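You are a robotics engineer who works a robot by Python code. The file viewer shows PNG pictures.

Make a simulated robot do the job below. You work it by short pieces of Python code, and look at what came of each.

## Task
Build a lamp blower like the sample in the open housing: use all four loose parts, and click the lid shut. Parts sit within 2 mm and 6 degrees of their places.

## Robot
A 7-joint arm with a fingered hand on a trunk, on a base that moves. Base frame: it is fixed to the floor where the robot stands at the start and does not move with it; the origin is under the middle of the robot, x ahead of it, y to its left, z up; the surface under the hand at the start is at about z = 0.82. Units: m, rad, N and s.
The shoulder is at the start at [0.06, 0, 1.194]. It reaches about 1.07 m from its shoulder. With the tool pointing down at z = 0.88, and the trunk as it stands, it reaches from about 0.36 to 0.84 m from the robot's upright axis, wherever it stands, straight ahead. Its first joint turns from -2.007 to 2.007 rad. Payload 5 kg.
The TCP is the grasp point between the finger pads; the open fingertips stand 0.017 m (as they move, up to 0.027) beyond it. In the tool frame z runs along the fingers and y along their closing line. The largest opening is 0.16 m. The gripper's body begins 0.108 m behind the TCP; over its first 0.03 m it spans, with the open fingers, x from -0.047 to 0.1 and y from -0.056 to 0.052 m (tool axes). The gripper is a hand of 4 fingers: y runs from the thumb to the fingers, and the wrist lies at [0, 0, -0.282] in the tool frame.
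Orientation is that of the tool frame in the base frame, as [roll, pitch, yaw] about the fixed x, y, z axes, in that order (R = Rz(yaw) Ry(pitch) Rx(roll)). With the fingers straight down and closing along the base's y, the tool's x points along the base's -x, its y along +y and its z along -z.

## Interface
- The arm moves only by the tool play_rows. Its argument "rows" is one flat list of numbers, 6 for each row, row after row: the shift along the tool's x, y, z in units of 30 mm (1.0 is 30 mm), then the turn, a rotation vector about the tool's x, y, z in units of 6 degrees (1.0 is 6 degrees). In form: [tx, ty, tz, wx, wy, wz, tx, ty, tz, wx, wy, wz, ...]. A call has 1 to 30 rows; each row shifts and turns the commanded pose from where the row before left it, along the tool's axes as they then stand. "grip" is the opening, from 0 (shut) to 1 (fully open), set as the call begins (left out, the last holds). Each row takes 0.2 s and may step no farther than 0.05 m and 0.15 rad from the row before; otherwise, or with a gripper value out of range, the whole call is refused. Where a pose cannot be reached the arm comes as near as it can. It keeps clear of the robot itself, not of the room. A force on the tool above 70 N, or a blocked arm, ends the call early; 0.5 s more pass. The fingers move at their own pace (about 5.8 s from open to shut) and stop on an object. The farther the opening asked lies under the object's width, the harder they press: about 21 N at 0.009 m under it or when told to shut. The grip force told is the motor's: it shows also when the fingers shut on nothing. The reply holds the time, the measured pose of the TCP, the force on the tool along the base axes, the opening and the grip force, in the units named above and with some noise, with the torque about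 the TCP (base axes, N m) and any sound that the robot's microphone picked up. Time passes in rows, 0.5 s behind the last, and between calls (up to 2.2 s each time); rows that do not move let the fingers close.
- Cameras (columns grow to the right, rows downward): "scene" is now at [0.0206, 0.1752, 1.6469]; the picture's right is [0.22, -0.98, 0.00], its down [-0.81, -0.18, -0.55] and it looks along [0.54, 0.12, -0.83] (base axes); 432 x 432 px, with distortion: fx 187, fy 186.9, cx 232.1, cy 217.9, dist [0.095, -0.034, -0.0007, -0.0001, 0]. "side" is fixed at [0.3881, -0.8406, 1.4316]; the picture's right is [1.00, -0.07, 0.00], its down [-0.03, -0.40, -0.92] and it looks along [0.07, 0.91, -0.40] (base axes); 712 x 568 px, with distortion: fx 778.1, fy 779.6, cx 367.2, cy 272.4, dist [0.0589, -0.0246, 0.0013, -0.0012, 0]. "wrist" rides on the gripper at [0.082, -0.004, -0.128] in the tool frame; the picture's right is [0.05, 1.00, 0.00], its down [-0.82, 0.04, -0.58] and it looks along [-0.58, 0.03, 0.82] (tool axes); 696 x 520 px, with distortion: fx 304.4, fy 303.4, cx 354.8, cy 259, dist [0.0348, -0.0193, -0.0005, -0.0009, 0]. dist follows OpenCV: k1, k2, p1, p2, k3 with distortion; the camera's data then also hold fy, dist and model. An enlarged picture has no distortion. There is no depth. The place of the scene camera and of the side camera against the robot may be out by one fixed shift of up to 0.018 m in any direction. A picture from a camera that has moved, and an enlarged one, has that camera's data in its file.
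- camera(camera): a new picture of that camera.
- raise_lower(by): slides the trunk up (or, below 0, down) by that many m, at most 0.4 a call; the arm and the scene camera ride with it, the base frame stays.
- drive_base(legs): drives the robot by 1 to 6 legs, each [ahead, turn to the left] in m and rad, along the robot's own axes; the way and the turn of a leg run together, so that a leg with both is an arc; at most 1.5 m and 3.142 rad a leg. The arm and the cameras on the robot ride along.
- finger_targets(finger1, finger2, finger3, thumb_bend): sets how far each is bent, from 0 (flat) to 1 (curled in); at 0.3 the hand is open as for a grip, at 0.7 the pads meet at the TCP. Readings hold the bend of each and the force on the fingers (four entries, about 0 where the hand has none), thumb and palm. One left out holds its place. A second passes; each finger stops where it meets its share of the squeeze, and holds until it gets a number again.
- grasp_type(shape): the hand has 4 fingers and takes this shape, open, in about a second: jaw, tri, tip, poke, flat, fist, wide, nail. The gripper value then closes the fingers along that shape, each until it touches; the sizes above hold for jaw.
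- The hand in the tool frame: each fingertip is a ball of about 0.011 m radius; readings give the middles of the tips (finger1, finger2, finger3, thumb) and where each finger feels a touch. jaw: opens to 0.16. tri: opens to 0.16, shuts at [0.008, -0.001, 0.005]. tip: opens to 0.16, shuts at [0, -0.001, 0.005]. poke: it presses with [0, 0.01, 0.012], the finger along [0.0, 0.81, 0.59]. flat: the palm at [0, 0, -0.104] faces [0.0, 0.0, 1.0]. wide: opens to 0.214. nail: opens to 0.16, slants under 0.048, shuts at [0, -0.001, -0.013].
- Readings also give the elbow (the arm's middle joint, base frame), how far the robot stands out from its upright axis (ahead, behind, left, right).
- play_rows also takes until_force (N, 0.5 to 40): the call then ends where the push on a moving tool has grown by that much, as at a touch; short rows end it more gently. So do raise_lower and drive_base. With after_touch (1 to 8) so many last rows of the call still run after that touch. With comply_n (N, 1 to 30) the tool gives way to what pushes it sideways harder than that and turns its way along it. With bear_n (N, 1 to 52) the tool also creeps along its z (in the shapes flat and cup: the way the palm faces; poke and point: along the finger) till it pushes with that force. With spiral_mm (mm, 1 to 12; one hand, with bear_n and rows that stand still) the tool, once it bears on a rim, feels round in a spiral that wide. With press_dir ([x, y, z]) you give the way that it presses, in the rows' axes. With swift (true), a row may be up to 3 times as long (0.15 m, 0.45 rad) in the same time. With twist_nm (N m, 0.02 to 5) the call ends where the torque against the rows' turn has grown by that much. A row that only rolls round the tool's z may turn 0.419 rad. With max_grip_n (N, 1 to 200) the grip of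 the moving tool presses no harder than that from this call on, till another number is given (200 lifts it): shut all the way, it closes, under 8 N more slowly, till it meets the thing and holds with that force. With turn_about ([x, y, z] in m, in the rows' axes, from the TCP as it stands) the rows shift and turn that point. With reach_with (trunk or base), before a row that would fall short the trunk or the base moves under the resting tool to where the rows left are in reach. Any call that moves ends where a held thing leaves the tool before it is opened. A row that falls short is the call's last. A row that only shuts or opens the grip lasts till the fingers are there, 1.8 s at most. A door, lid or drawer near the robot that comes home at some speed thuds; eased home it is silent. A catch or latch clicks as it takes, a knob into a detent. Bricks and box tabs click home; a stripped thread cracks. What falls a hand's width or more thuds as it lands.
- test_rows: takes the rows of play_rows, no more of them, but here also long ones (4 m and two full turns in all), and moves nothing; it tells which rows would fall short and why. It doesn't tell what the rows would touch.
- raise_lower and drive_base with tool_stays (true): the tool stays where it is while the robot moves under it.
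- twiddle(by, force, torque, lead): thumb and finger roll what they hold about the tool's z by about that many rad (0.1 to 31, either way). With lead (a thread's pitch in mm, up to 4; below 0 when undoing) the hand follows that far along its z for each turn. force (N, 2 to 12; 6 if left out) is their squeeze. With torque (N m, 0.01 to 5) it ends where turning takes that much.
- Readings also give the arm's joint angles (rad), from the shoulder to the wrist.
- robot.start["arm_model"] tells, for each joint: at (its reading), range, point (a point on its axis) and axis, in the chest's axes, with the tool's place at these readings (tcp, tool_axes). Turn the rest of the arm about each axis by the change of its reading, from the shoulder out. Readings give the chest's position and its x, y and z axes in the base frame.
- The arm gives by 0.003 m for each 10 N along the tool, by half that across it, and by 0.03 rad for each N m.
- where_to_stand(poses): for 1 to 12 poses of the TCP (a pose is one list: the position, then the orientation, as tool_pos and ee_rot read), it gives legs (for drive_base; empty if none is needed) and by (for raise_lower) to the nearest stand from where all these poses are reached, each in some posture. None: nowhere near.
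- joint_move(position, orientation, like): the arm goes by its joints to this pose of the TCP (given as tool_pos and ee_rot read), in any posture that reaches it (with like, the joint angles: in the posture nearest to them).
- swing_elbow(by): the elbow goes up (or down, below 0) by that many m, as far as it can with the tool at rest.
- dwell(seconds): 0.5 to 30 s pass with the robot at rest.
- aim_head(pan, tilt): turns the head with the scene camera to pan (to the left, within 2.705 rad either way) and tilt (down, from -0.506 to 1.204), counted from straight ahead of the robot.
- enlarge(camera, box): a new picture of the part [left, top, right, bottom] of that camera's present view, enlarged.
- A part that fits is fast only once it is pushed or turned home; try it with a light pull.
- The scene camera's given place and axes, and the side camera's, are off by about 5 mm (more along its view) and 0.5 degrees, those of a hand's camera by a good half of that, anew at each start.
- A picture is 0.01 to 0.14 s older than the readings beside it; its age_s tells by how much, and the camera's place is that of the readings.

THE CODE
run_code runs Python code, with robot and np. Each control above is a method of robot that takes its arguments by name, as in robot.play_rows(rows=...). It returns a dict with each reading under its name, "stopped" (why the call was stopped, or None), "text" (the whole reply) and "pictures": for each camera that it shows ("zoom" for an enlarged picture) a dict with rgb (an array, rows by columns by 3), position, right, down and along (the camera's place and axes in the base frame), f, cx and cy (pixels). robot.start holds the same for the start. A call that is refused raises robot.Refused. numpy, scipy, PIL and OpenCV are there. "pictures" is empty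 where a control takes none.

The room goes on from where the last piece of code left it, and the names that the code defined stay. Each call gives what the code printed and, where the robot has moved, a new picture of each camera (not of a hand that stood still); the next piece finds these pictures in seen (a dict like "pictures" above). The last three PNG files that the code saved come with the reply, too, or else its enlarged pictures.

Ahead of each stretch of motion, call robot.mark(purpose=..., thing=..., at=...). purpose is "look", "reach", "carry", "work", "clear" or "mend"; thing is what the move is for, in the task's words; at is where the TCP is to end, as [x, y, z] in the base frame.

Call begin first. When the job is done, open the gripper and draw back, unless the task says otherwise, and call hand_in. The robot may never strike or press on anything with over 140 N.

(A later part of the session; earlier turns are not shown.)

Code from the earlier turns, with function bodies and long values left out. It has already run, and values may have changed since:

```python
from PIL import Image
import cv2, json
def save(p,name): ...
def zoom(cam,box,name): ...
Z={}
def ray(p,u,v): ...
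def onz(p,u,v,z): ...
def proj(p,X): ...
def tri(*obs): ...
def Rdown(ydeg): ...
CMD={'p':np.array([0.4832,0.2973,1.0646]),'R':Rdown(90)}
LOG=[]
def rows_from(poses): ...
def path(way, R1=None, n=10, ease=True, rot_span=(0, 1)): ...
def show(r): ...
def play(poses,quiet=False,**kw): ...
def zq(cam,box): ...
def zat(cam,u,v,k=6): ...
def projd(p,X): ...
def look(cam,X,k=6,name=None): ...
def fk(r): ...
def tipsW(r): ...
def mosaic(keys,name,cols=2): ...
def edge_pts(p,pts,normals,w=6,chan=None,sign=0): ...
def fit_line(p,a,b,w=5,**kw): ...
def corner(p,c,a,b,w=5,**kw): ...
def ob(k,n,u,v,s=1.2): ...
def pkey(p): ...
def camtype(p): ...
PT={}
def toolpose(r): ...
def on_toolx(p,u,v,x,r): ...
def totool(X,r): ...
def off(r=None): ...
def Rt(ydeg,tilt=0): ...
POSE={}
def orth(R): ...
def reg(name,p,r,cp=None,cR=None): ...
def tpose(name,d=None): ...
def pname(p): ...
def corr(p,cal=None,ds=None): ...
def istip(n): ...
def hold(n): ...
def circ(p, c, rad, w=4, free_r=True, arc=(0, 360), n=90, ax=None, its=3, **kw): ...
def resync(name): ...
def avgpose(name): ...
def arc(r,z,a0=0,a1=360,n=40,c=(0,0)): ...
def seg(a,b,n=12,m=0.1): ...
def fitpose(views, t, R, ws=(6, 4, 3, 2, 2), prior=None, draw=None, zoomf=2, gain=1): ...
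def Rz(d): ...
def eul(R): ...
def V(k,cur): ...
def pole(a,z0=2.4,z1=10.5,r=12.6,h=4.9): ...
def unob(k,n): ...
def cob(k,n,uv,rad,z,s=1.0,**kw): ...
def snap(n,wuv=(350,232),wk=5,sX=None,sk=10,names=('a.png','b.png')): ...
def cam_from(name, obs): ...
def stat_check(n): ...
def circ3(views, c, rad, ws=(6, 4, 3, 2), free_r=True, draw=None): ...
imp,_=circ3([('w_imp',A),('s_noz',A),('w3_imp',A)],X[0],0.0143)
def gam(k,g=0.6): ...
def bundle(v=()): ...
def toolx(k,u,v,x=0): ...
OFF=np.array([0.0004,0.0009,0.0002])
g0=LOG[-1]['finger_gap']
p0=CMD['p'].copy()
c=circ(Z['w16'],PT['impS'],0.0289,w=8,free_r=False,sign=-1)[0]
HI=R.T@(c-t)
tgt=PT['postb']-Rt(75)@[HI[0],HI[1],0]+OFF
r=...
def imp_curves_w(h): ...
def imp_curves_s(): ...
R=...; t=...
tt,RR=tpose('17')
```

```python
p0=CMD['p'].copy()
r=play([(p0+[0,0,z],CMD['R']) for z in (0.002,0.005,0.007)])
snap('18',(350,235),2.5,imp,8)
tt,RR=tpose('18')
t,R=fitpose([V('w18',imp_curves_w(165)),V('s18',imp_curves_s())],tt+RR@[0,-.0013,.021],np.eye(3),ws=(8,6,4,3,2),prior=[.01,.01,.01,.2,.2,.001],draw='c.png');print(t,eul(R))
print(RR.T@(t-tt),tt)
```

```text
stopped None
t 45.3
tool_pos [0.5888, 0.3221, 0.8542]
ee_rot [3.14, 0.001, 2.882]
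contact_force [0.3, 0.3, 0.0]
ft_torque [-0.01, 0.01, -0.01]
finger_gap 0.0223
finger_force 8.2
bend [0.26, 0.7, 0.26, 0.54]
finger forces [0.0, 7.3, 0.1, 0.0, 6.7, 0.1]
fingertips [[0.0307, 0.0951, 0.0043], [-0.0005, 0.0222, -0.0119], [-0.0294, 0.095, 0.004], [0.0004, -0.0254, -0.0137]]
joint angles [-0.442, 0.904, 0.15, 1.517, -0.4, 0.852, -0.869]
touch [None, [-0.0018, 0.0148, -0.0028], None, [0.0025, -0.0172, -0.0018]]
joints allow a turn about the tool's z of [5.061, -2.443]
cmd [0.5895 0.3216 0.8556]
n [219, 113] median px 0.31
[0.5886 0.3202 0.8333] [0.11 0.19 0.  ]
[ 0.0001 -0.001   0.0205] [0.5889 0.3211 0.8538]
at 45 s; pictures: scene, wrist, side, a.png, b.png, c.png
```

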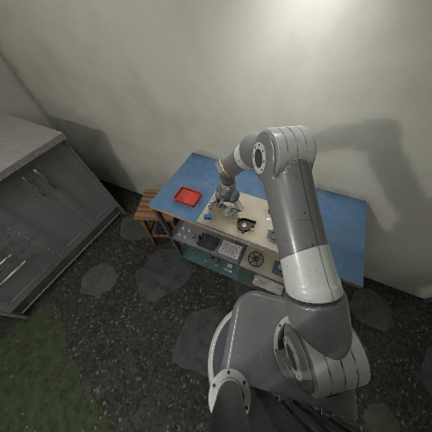

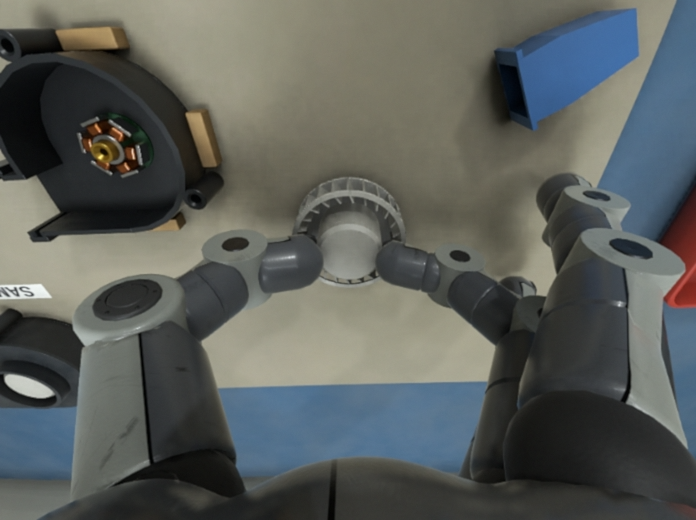

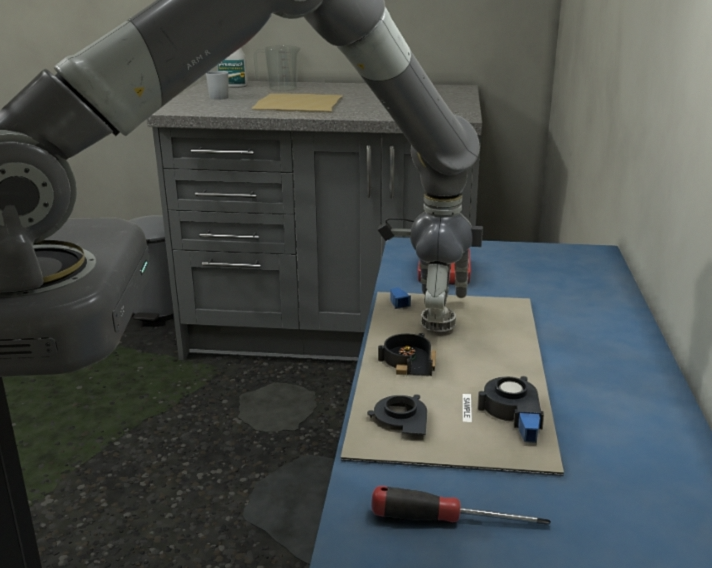

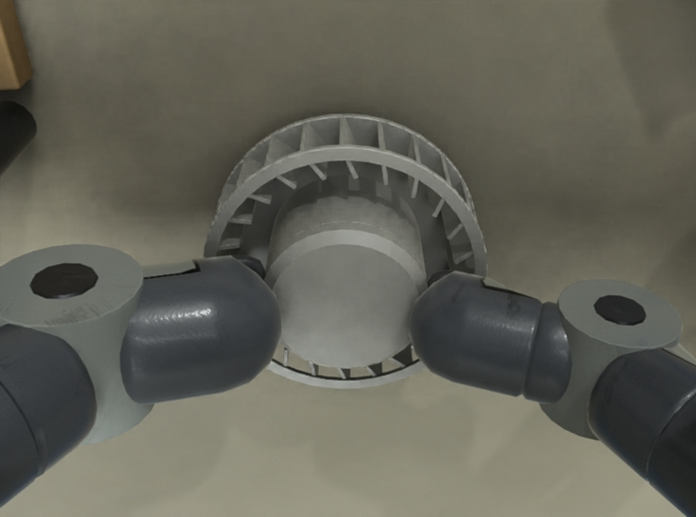

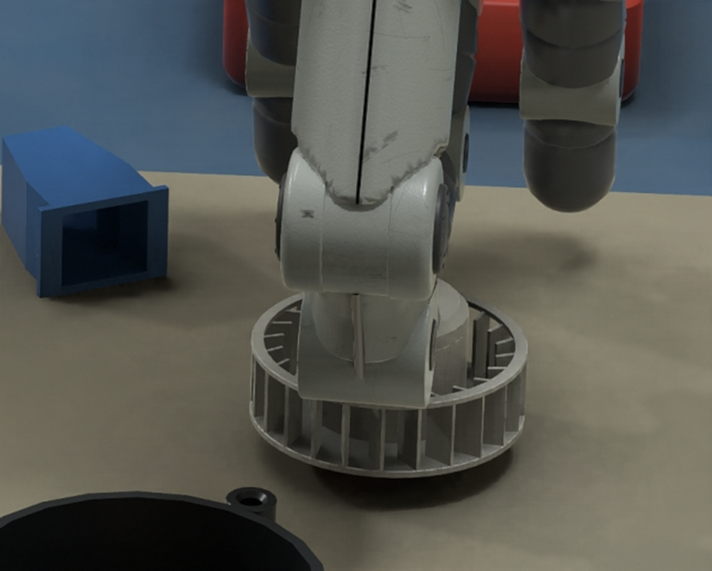

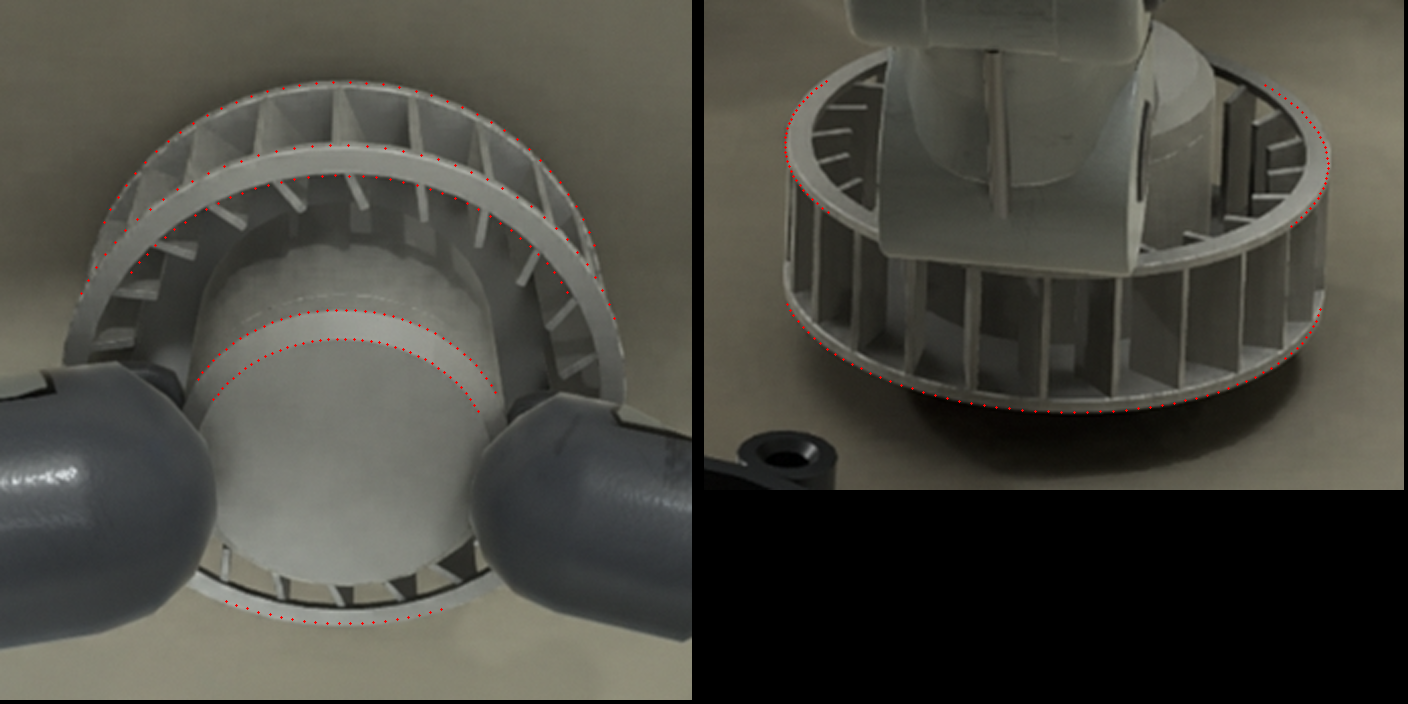

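```python
p0=CMD['p'].copy()
tgt=PT['postb']-Rt(75)@[0.0001,-0.001,0]+[0.0006,0.0007,0]; tgt[2]=0.869
ps=path([p0+[0,0,0.03],p0+[0,0,0.055],tgt+[0,0,0.035],tgt+[0,0,0.025],tgt+[0,0,0.015],tgt],n=18)
print(np.array([q-tgt for q,_ in ps])*1000)
r=play(ps)
def house_obs(n,sfx='b',arcs=((0,360),(-70,130))):
    out=[]
    for b,a in zip(['boss1','boss2'],arcs):
        k='w%s_%s'%(n,b); Z[k]=look('wrist',PT[b+sfx]); c=PT[b+sfx]
        a0={'boss1':(85,285),'boss2':(-50,150)}[b]
        best=None
        for dx in (-.001,0,.001):
            for dy in (-.001,0,.001):
                cc=c+[dx,dy,0]
                for w in (8,4): cc,_,e,uv=circ(Z[k],cc,0.00512,w=w,free_r=False,arc=a0,n=50,its=2)
                if best is None or e<best[1]: best=(cc,e,uv)
        print(k,best); out.append((k,b+sfx,*best[2],1.0))
    return out
snap('19',(350,235),2.5,PT['postb']+[0,0,.008],7)
o19=house_obs('19')
mosaic([gam('w19_boss1'),gam('w19_boss2')],'c.png')
```

```text
[[ 63.924   96.6096 -12.1995]
 [ 63.9012  96.5751  -8.635 ]
 [ 63.6737  96.2314  -2.8313]
 [ 62.6259  94.6477   4.8157]
 [ 59.7613  90.3184  12.9877]
 [ 54.8223  82.8541  19.7793]
 [ 48.4734  73.2588  24.5665]
 [ 41.333   62.4673  27.616 ]
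 [ 33.8174  51.109   29.2337]
 [ 26.2512  39.674   29.6105]
 [ 18.9251  28.6019  28.8293]
 [ 12.1281  18.3295  26.847 ]
 [  6.2135   9.3906  23.388 ]
 [  1.8845   2.848   17.7613]
 [  0.2162   0.3268  10.569 ]
 [  0.0082   0.0124   4.7652]
 [  0.       0.       1.2005]
 [  0.       0.       0.    ]]
stopped None
t 49.2
tool_pos [0.5239, 0.2254, 0.8684]
ee_rot [3.14, 0.002, 2.886]
contact_force [0.3, 0.4, 0.0]
ft_torque [0.02, 0.0, -0.01]
finger_gap 0.0223
finger_force 8.0
bend [0.27, 0.7, 0.27, 0.54]
finger forces [0.1, 7.3, 0.0, 0.1, 6.7, 0.0]
fingertips [[0.03, 0.0951, 0.0051], [-0.0005, 0.0222, -0.0119], [-0.0294, 0.095, 0.004], [0.0004, -0.0254, -0.0137]]
joint angles [-0.319, 0.702, 0.157, 1.904, -0.358, 0.637, -0.869]
touch [None, [-0.0013, 0.0151, -0.004], None, [0.0018, -0.0168, -0.0019]]
joints allow a turn about the tool's z of [5.411, -2.618]
cmd [0.5256 0.225  0.869 ]
w19_boss1 (array([0.4834, 0.2192, 0.85  ]), np.float64(0.05002834601026875), array([318.2663, 289.2668]))
w19_boss2 (array([0.5504, 0.2582, 0.85  ]), np.float64(0.07452574709080956), array([353.4836, 266.9715]))
at 49 s; pictures: scene, wrist, side, a.png, b.png, c.png
```

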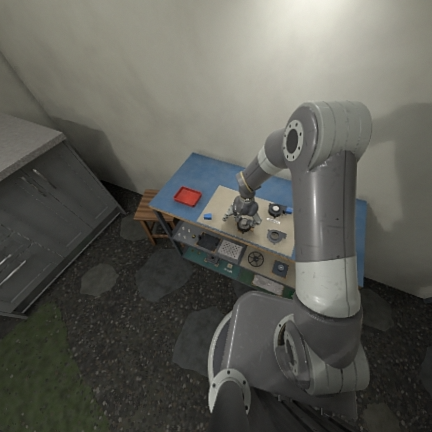

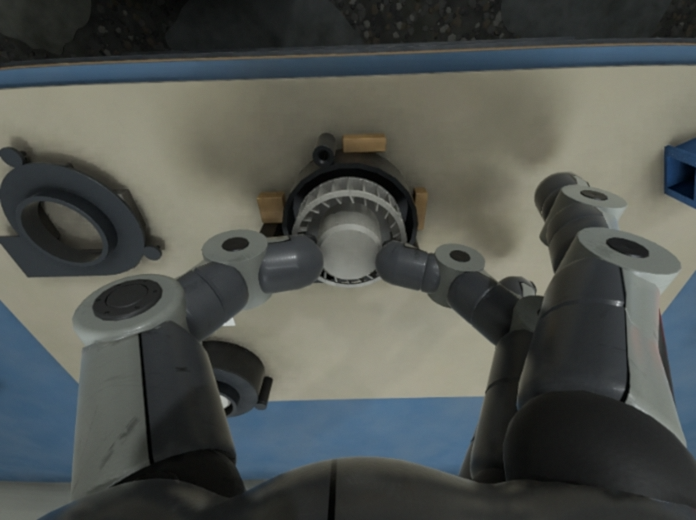

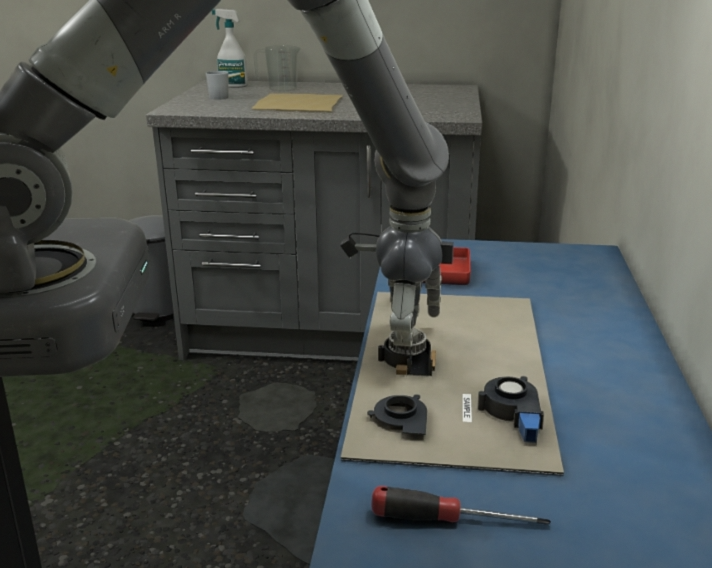

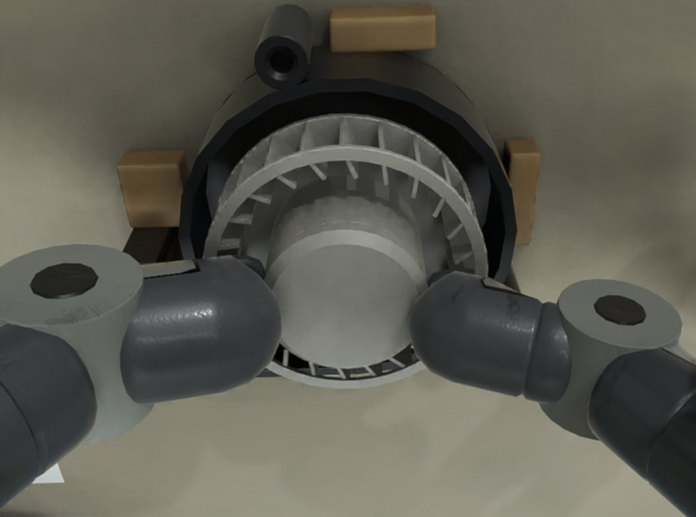

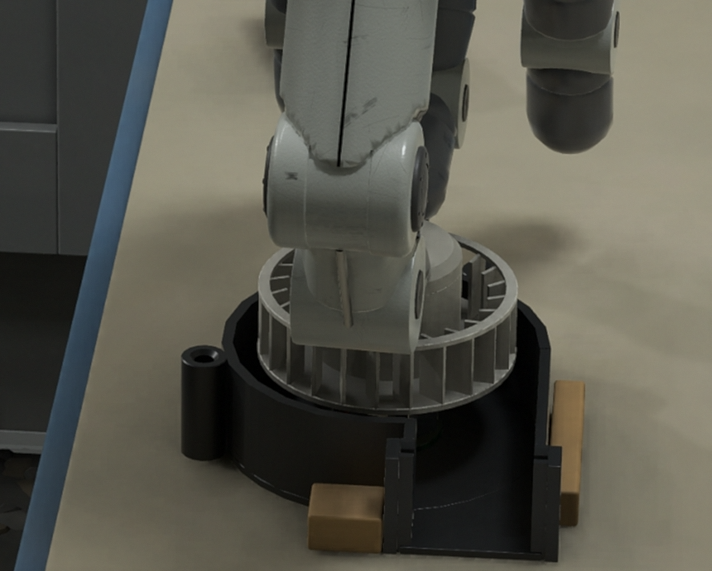

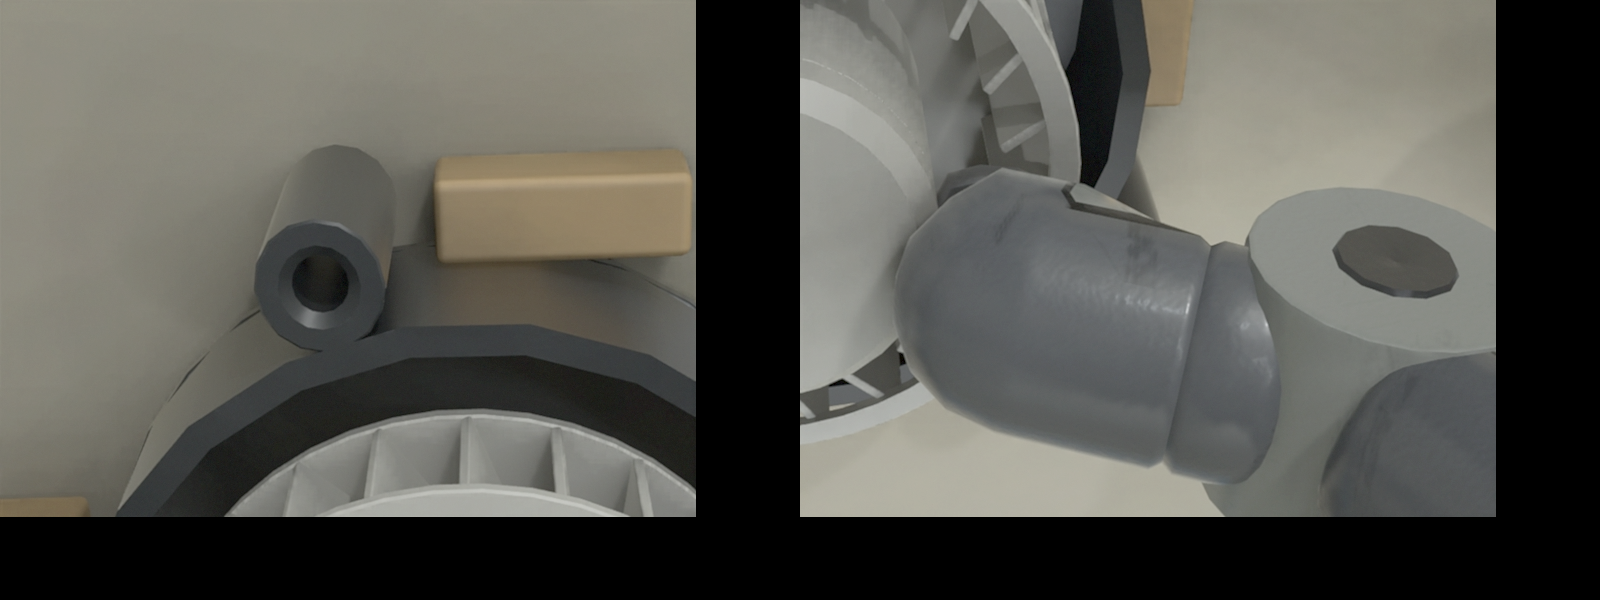

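```python
def findc(k,c,rad,a0=(0,360),search=.001,**kw):
    best=None
    for dx in (-search,0,search):
        for dy in (-search,0,search):
            cc=np.array(c)+[dx,dy,0]
            for w in (8,4): cc,_,e,uv=circ(Z[k],cc,rad,w=w,free_r=False,arc=a0,n=50,its=2,**kw)
            if best is None or e<best[1]: best=(cc,e,uv)
    print(k,best[0],round(best[1],3),best[2]); return best[2]
for n in ['lidE1','lidE2','nzF2']: Z['w19_'+n]=look('wrist',PT[n])
Z['w19_lid']=zat('wrist',80,210,3.5)
o=[('w19_boss1','boss1b',*findc('w19_boss1',PT['boss1b'],.00512),0.7),
   ('w19_lidE2','lidE2',*findc('w19_lidE2',PT['lidE2'],.00518,(-90,60)),2)]
cam_from('19',o)
tt,RR=tpose('19')
t,R=fitpose([V('w19',imp_curves_w(165)),V('s19',imp_curves_s())],tt+RR@[0,-.001,.021],np.eye(3),ws=(6,4,3,2),prior=[.01,.01,.01,.2,.2,.001],draw='c.png');print(t,eul(R))
print(RR.T@(t-tt),'bottom-post',(t-PT['postb'])*1000)
print('rim w',circ(Z['w19'],np.r_[PT['postb'][:2],.85],.0346,w=4,arc=(85,250),sign=1)[:3], 'bottom w',circ(Z['w19'],t+[0,0,.0009],.0289,w=3,arc=(105,225),sign=-1,free_r=False)[:3])
print('rim 13',circ(Z['w13'],np.r_[PT['postb'][:2],.85],.0346,w=4,arc=(0,260),sign=1)[:3],PT['postb'])
mosaic(['w19_lid','w19_lidE2','w19_lidE1','w19_nzF2'],'a.png')
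```

```text
w19_boss1 [0.4833 0.2193 0.85  ] 0.047 [319.1807 287.2965]
w19_lidE2 [0.5235 0.0976 0.8363] 0.021 [326.7327 276.7712]
pose 19 [0.5248 0.224  0.868 ] [179.91   0.12 165.24] [ 0.2 -0.  -0.5  0.2  0.1  0.6  0.7 -0.2 -0.  -0.2]
n [218, 120] median px 0.55
[0.5247 0.2231 0.847 ] [0.48 0.11 0.  ]
[-0.0001 -0.0009  0.0209] bottom-post [ 0.0313 -0.21    2.9993]
rim w (array([0.5246, 0.2234, 0.85  ]), np.float64(0.03413544859705851), np.float64(0.05263500234304469)) bottom w (array([0.5246, 0.223 , 0.8479]), 0.0289, np.float64(0.050584848394080034))
rim 13 (array([0.5247, 0.2234, 0.85  ]), np.float64(0.03411878862663303), np.float64(0.06578687832550778)) [0.5246 0.2233 0.844 ]
at 49 s; pictures: c.png, a.png
```

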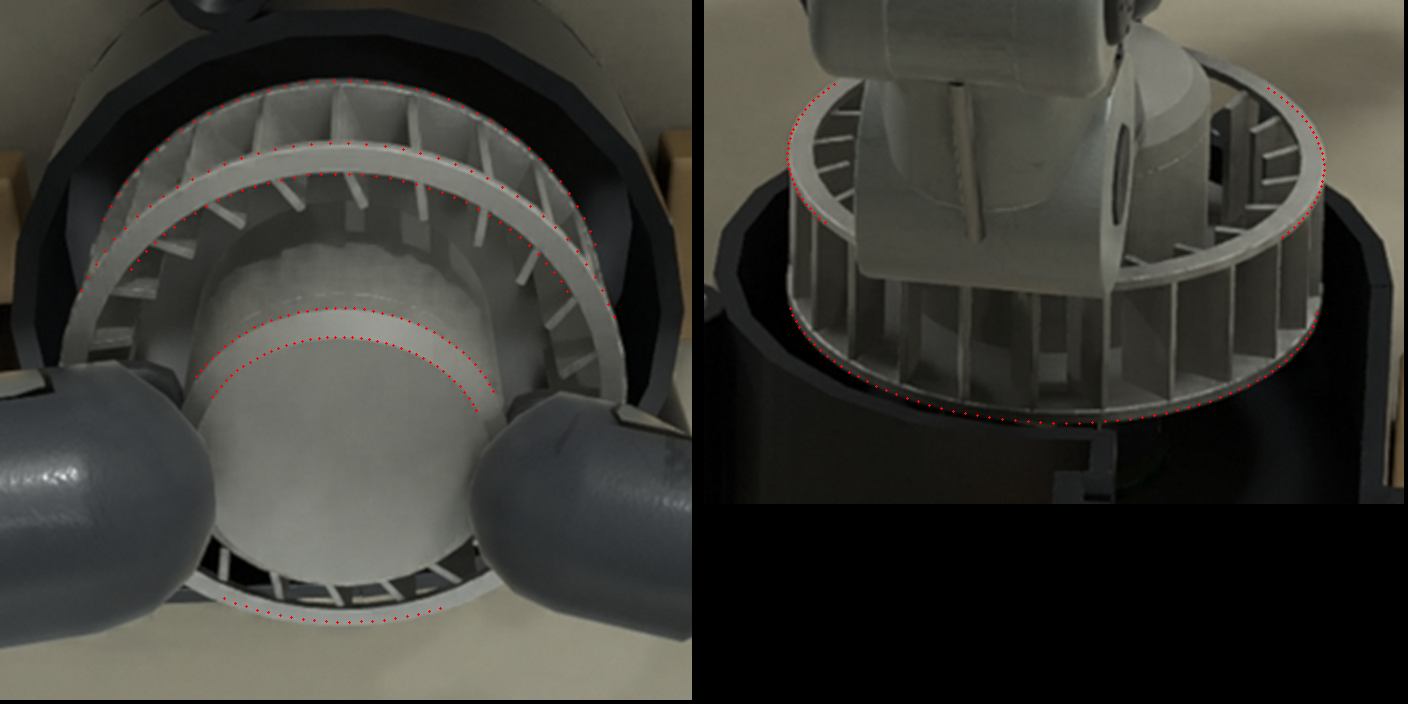

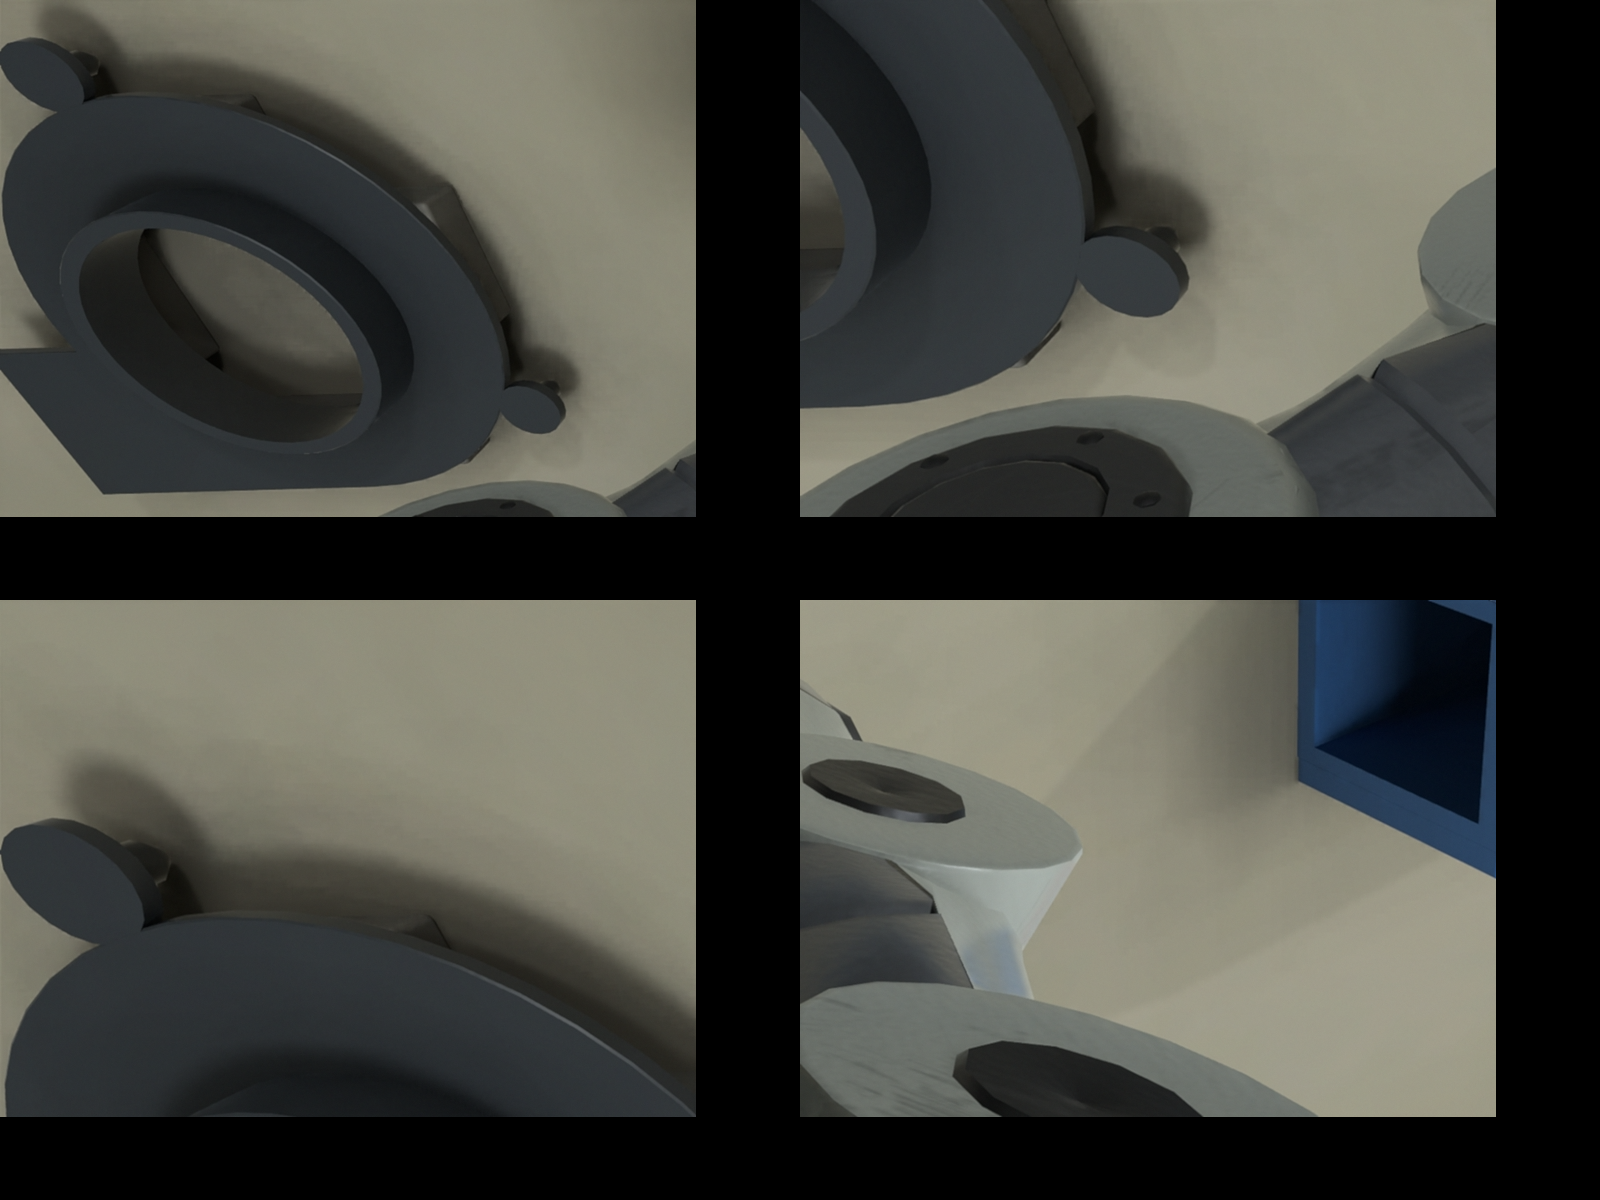

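```python
p0=CMD['p']+[0,0.0002,0]
r=play([(p0-[0,0,z/1000],CMD['R']) for z in (1,2.5,4,5.5,7,8.5,10,11.5,13,14.3,15.5,16.5,17.2)],until_force=2.5)
snap('20',(350,235),2.5,PT['postb']+[0,0,.008],7)
Z['w20_boss1']=look('wrist',PT['boss1b'])
cam_from('20',[('w20_boss1','boss1b',*findc('w20_boss1',PT['boss1b'],.00512),0.7)])
tt,RR=tpose('20')
cw=imp_curves_w(165);del cw[2]
t,R=fitpose([V('w20',cw),V('s20',[arc(28.9,16.8,130,175,30),arc(28.9,16.8,-70,30,40)])],tt+RR@[0,-.001,.021],np.eye(3),ws=(8,6,4,3,2),prior=[.01,.01,.01,.2,.2,.001],draw='c.png');print(t,eul(R))
print(RR.T@(t-tt),'bottom-post',(t-PT['postb'])*1000)
circ3([('w13_samp',(-140,40)),('s_samp2',(-20,190))],tri((corr(Z['w13_samp']),165,311),(corr(Z['s_samp2']),358,242))[0],0.01445,ws=(10,8,4,3,2),free_r=False)
```

```text
stopped None
t 52.1
tool_pos [0.5242, 0.2257, 0.8508]
ee_rot [3.139, 0.001, 2.884]
contact_force [-1.0, 0.6, -1.0]
ft_torque [0.03, 0.02, 0.02]
finger_gap 0.0222
finger_force 8.4
bend [0.27, 0.7, 0.27, 0.54]
finger forces [0.0, 7.4, 0.0, 0.0, 6.9, 0.0]
fingertips [[0.03, 0.0951, 0.0051], [-0.0005, 0.0222, -0.0119], [-0.0294, 0.095, 0.004], [0.0004, -0.0254, -0.0137]]
joint angles [-0.326, 0.738, 0.15, 1.895, -0.358, 0.604, -0.852]
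touch [None, [-0.002, 0.0155, -0.0035], None, [0.0022, -0.0179, -0.0019]]
joints allow a turn about the tool's z of [5.236, -2.618]
cmd [0.5256 0.2252 0.8518]
w20_boss1 [0.4826 0.2195 0.85  ] 0.032 [323.0629 270.8965]
pose 20 [0.525  0.2249 0.8508] [179.89   0.04 165.24] [ 0.1  0.1  1.5  0.2  0.4 -0.   0.   0. ]
n [179, 63] median px 0.26
[0.5251 0.224  0.8303] [ 0.15 -0.31 -0.  ]
[-0.0003 -0.0009  0.0205] bottom-post [  0.4256   0.6102 -13.7618]
circle [0.6533 0.0784 0.8574] r 14.45 px 0.49 [60, 60]
at 52 s; pictures: scene, wrist, side, a.png, b.png, c.png
```

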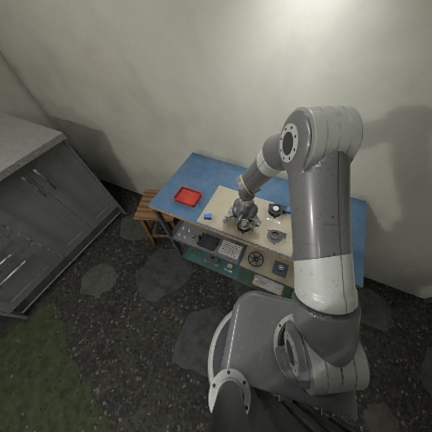

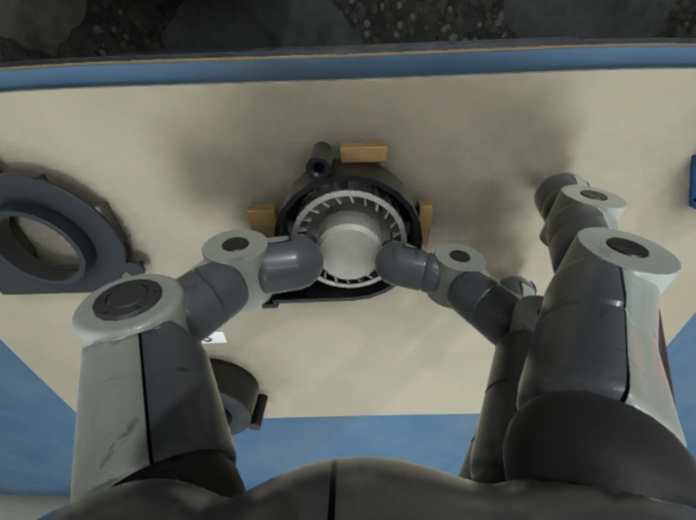

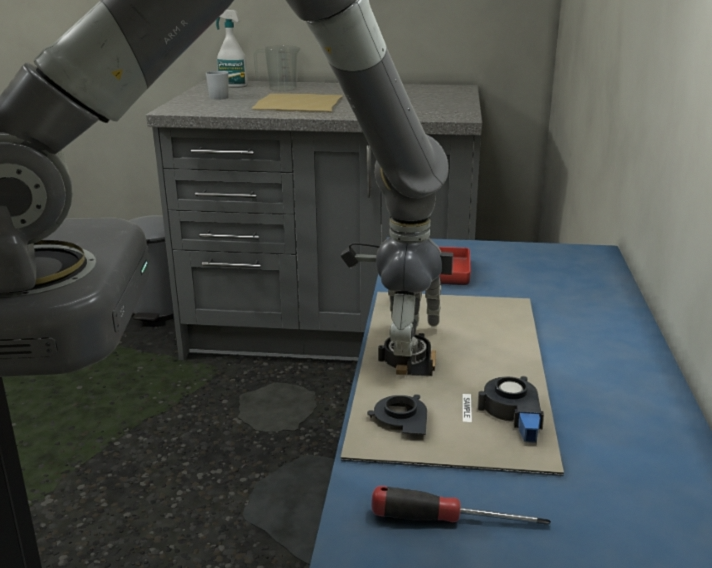

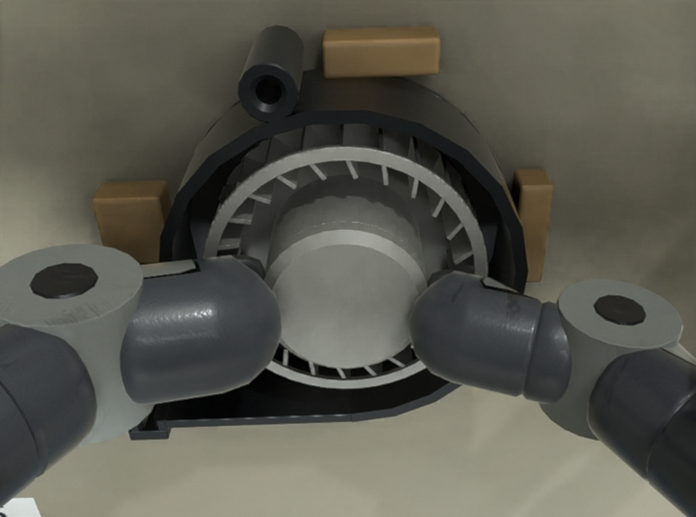

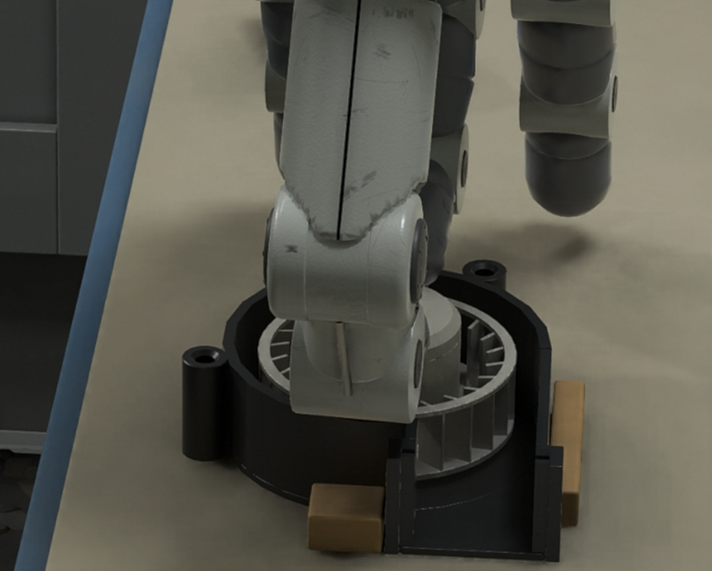

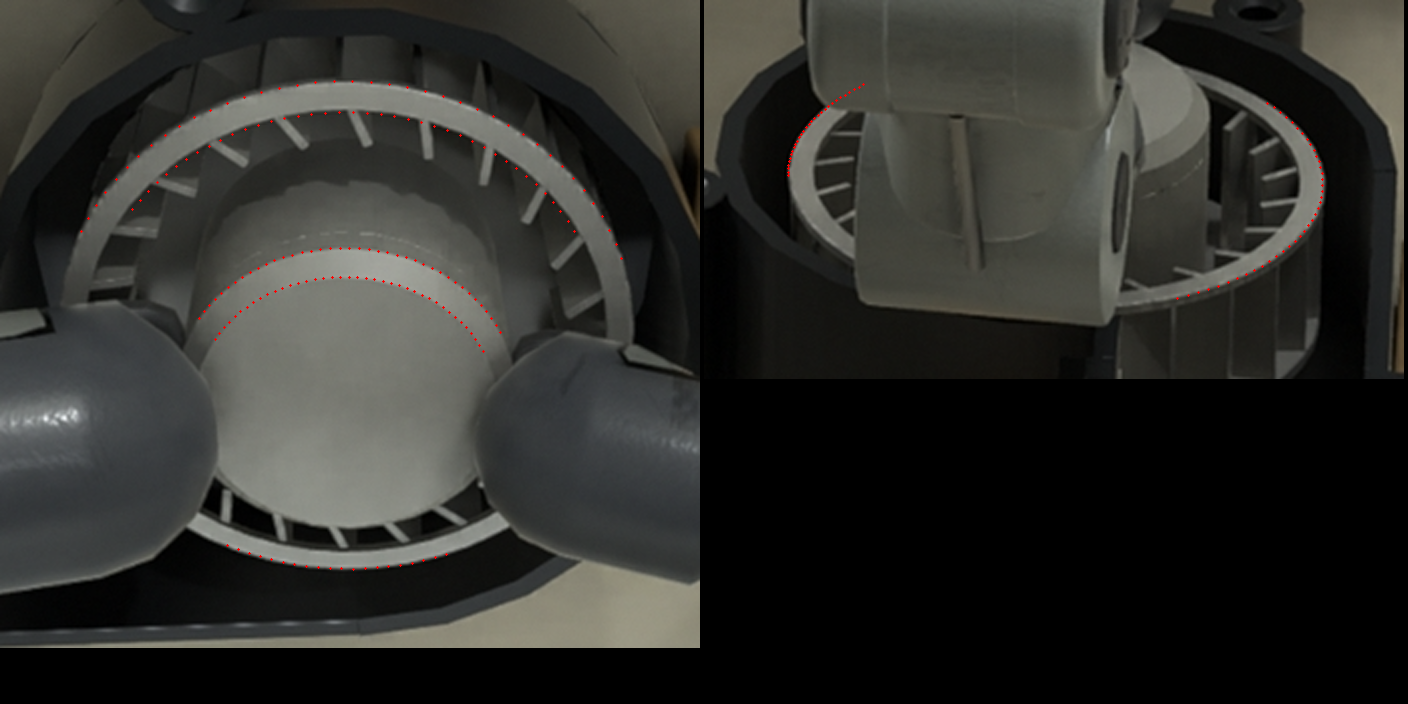

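```python
def crop(k,box,f=3,g=0.55):
    im=np.asarray(Z[k]['rgb'])[box[1]:box[3],box[0]:box[2]]/255.
    return cv2.resize((255*im**g).astype(np.uint8),None,fx=f,fy=f,interpolation=cv2.INTER_CUBIC)
Image.fromarray(np.hstack([crop('w13_out',(340,60,540,260),4),crop('w13_out',(140,270,340,470),4)])).save('a.png')
Image.fromarray(crop('s14_house',(330,300,590,510),4)).save('b.png')
q=corr(Z['w13_out'])
pts=dict(Lout_f=(381,77),Lout_b=(467,141),Lin_f=(362,101),Lin_b=(449,166),Rout_f=(162,378),Rout_b=(245,432),Rin_f=(175,358),Rin_b=(258,414),tongue=(517,254),Rribf1=(186,365),Rribf2=(202,342),Lribf=(352,136),Lribb=(432,193))
P={k:onz(q,*v,0.850) for k,v in pts.items()}
d=P['Rout_f']-P['Lout_f']+P['Rout_b']-P['Lout_b']; hy=np.degrees(np.arctan2(d[1],d[0]));print('housing yaw',hy)
for k in P: print(k,(Rz(hy).T@(P[k]-PT['postb'])*1000)[:2])
for k in ['boss1b','boss2b']: print(k,(Rz(hy).T@(PT[k]-PT['postb'])*1000)[:2])
q=corr(Z['w14_noz'])
d=(PT['nzT1']+PT['nzT2']-PT['nzF1']-PT['nzF2']); d2=PT['nzF2']-PT['nzF1'];print(np.degrees(np.arctan2(d[1],d[0]))-90,np.degrees(np.arctan2(d2[1],d2[0])))
NZ=(PT['nzF1']+PT['nzF2'])/2; ny=17.9
for uv in [(151,190),(167,181),(177,215),(320,130),(598.5,23),(616,205),(369,389),(240,457),(246,484),(229.5,491)]: print(uv,(Rz(ny).T@(onz(q,*uv,.8475)-NZ)*1000)[:2])
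print(NZ)
q=corr(Z['s_sample'])
print('sample nozzle',[onz(q,*uv,.8493) for uv in [(430,427),(517,430)]],[onz(q,*uv,.852) for uv in [(375,313),(543,321)]])
```

```text
housing yaw -9.578458218819492
Lout_f [  2.6471 -51.5389]
Lout_b [  2.5212 -43.0047]
Lin_f [  5.4723 -51.6424]
Lin_b [  5.4242 -42.929 ]
Rout_f [ 40.321  -51.6157]
Rout_b [ 40.2924 -42.928 ]
Rin_f [ 37.6684 -51.7176]
Rin_b [ 37.776 -42.985]
tongue [  8.2906 -33.8514]
Rribf1 [ 37.6434 -50.6017]
Rribf2 [ 34.5672 -50.6539]
Lribf [  8.6675 -50.6565]
Lribb [  8.4721 -42.6856]
boss1b [-39.9528 -10.6051]
boss2b [20.7446 35.8685]
17.863351653781223 18.079528092008946
(151, 190) [-15.5855  -0.0175]
(167, 181) [-15.5373   1.5153]
(177, 215) [-12.3061   1.6435]
(320, 130) [-12.3373  15.1448]
(598.5, 23) [-7.9085 38.8475]
(616, 205) [ 8.0731 38.9106]
(369, 389) [12.8162 15.0766]
(240, 457) [12.7424  1.8963]
(246, 484) [15.7793  1.831 ]
(229.5, 491) [15.6068  0.1161]
[0.5379 0.4008 0.8475]
sample nozzle [array([ 0.652 , -0.0068,  0.8493]), array([ 0.6675, -0.0088,  0.8493])] [array([0.6498, 0.0262, 0.852 ]), array([0.6805, 0.0213, 0.852 ])]
at 52 s; pictures: a.png, b.png
```

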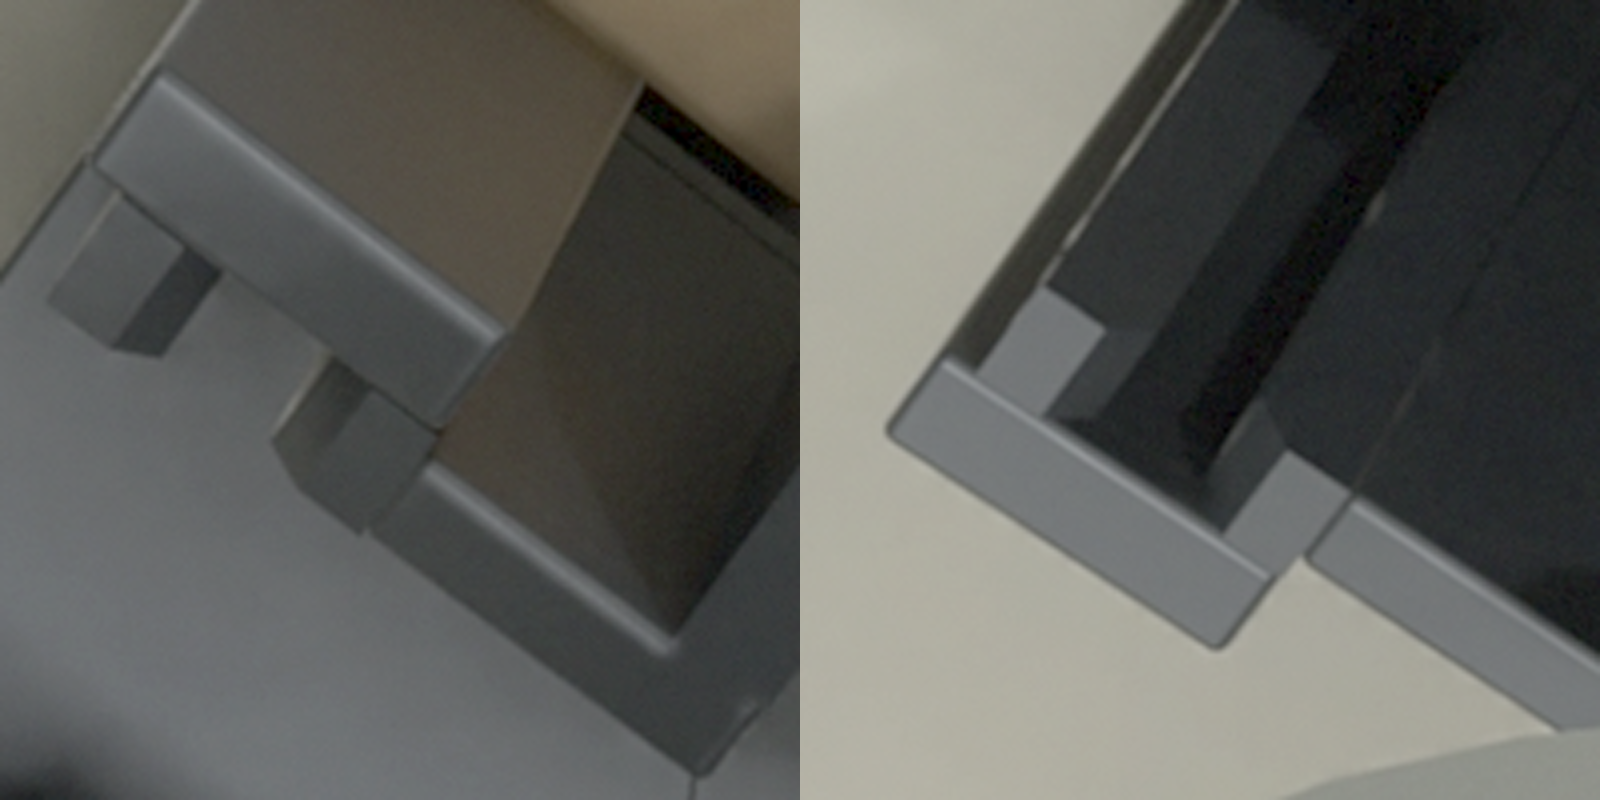

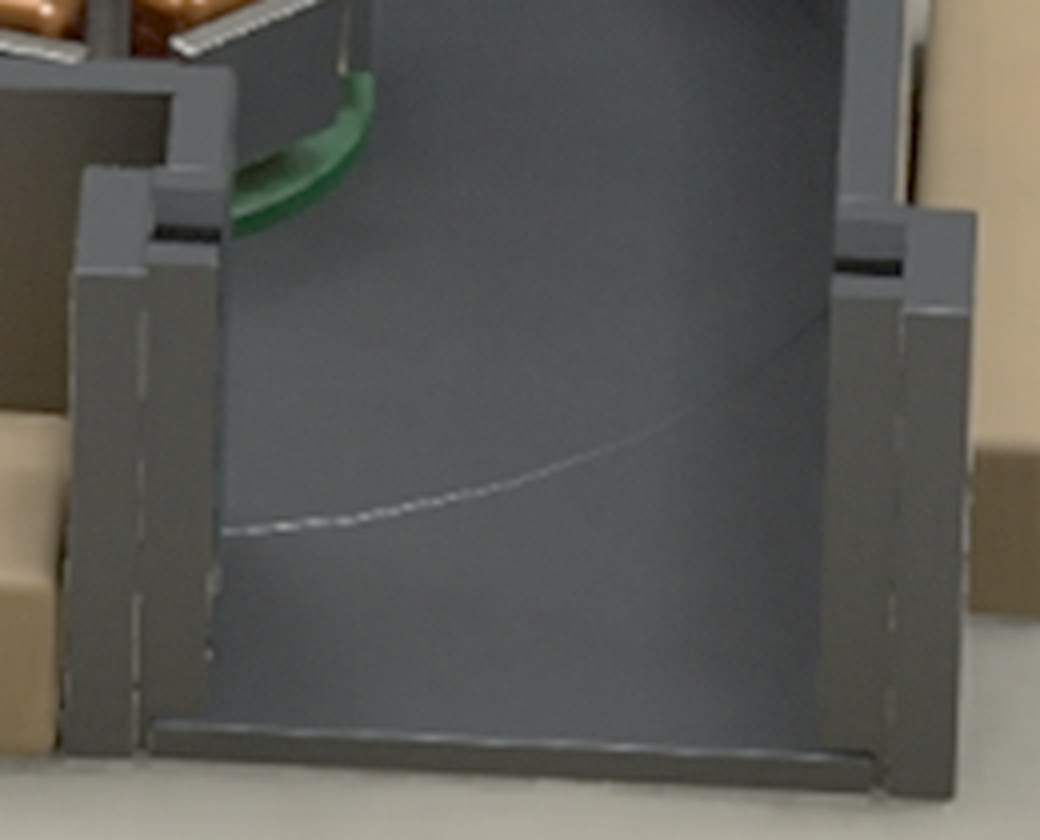

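```python
p0=CMD['p'].copy()
robot.mark(purpose='clear',thing='impeller',at=[0.526,0.250,0.90])
ps=[(p0+[0,0,z],CMD['R']) for z in (0,0,0.0005)]+path([p0+[0,0,0.03],p0+[0,0,0.045],[0.5265,0.250,0.902]],Rt(68),n=8,rot_span=(0.3,1))
r=play(ps,grip=0.25,quiet=True);print(r['stopped'])
Z['s21']=look('side',PT['postb']+[0,0,.008],7);Z['w21']=look('wrist',PT['postb']+[0,0,.005],2.7);reg('21',Z['w21'],r);POSE['21']['usecmd']=False;avgpose('21')
for n in ['boss1b','boss2b','nzF2']: Z['w21_'+n]=look('wrist',PT[n])
mosaic(['w21','s21'],'c.png')
G=NZ+Rz(ny)@[0,0.019,0]
tgt=np.r_[G[:2],0.874]+OFF
robot.mark(purpose='reach',thing='nozzle',at=[float(G[0]),float(G[1]),0.8465])
r=robot.grasp_type(shape='tip')
r=play(path([[0.53,0.33,0.925],tgt+[0,0,0.045],tgt],Rt(ny),n=20,rot_span=(0,0.9)),grip=0.27)
snap('22',(350,215),3,G,7)
```

```text
None
stopped None
t 61.0
tool_pos [0.5318, 0.4203, 0.8729]
ee_rot [3.136, -0.002, 1.885]
contact_force [-0.9, 0.4, 0.0]
ft_torque [0.03, -0.01, 0.02]
finger_gap 0.0433
finger_force 0.0
bend [0.01, 0.59, 0.05, 0.59]
finger forces [0.0, 0.1, 0.0, 0.1, 0.0, 0.0]
fingertips [[0.0294, 0.1247, -0.0148], [0.0002, 0.0322, 0.0061], [-0.0299, 0.1183, -0.0107], [-0.0002, -0.0341, 0.0045]]
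joint angles [-0.778, 0.89, -0.077, 1.475, -0.154, 0.902, 0.119]
joints allow a turn about the tool's z of [4.014, -3.665]
cmd [0.5325 0.4197 0.8742]
at 61 s; pictures: scene, wrist, side, c.png, a.png, b.png
```

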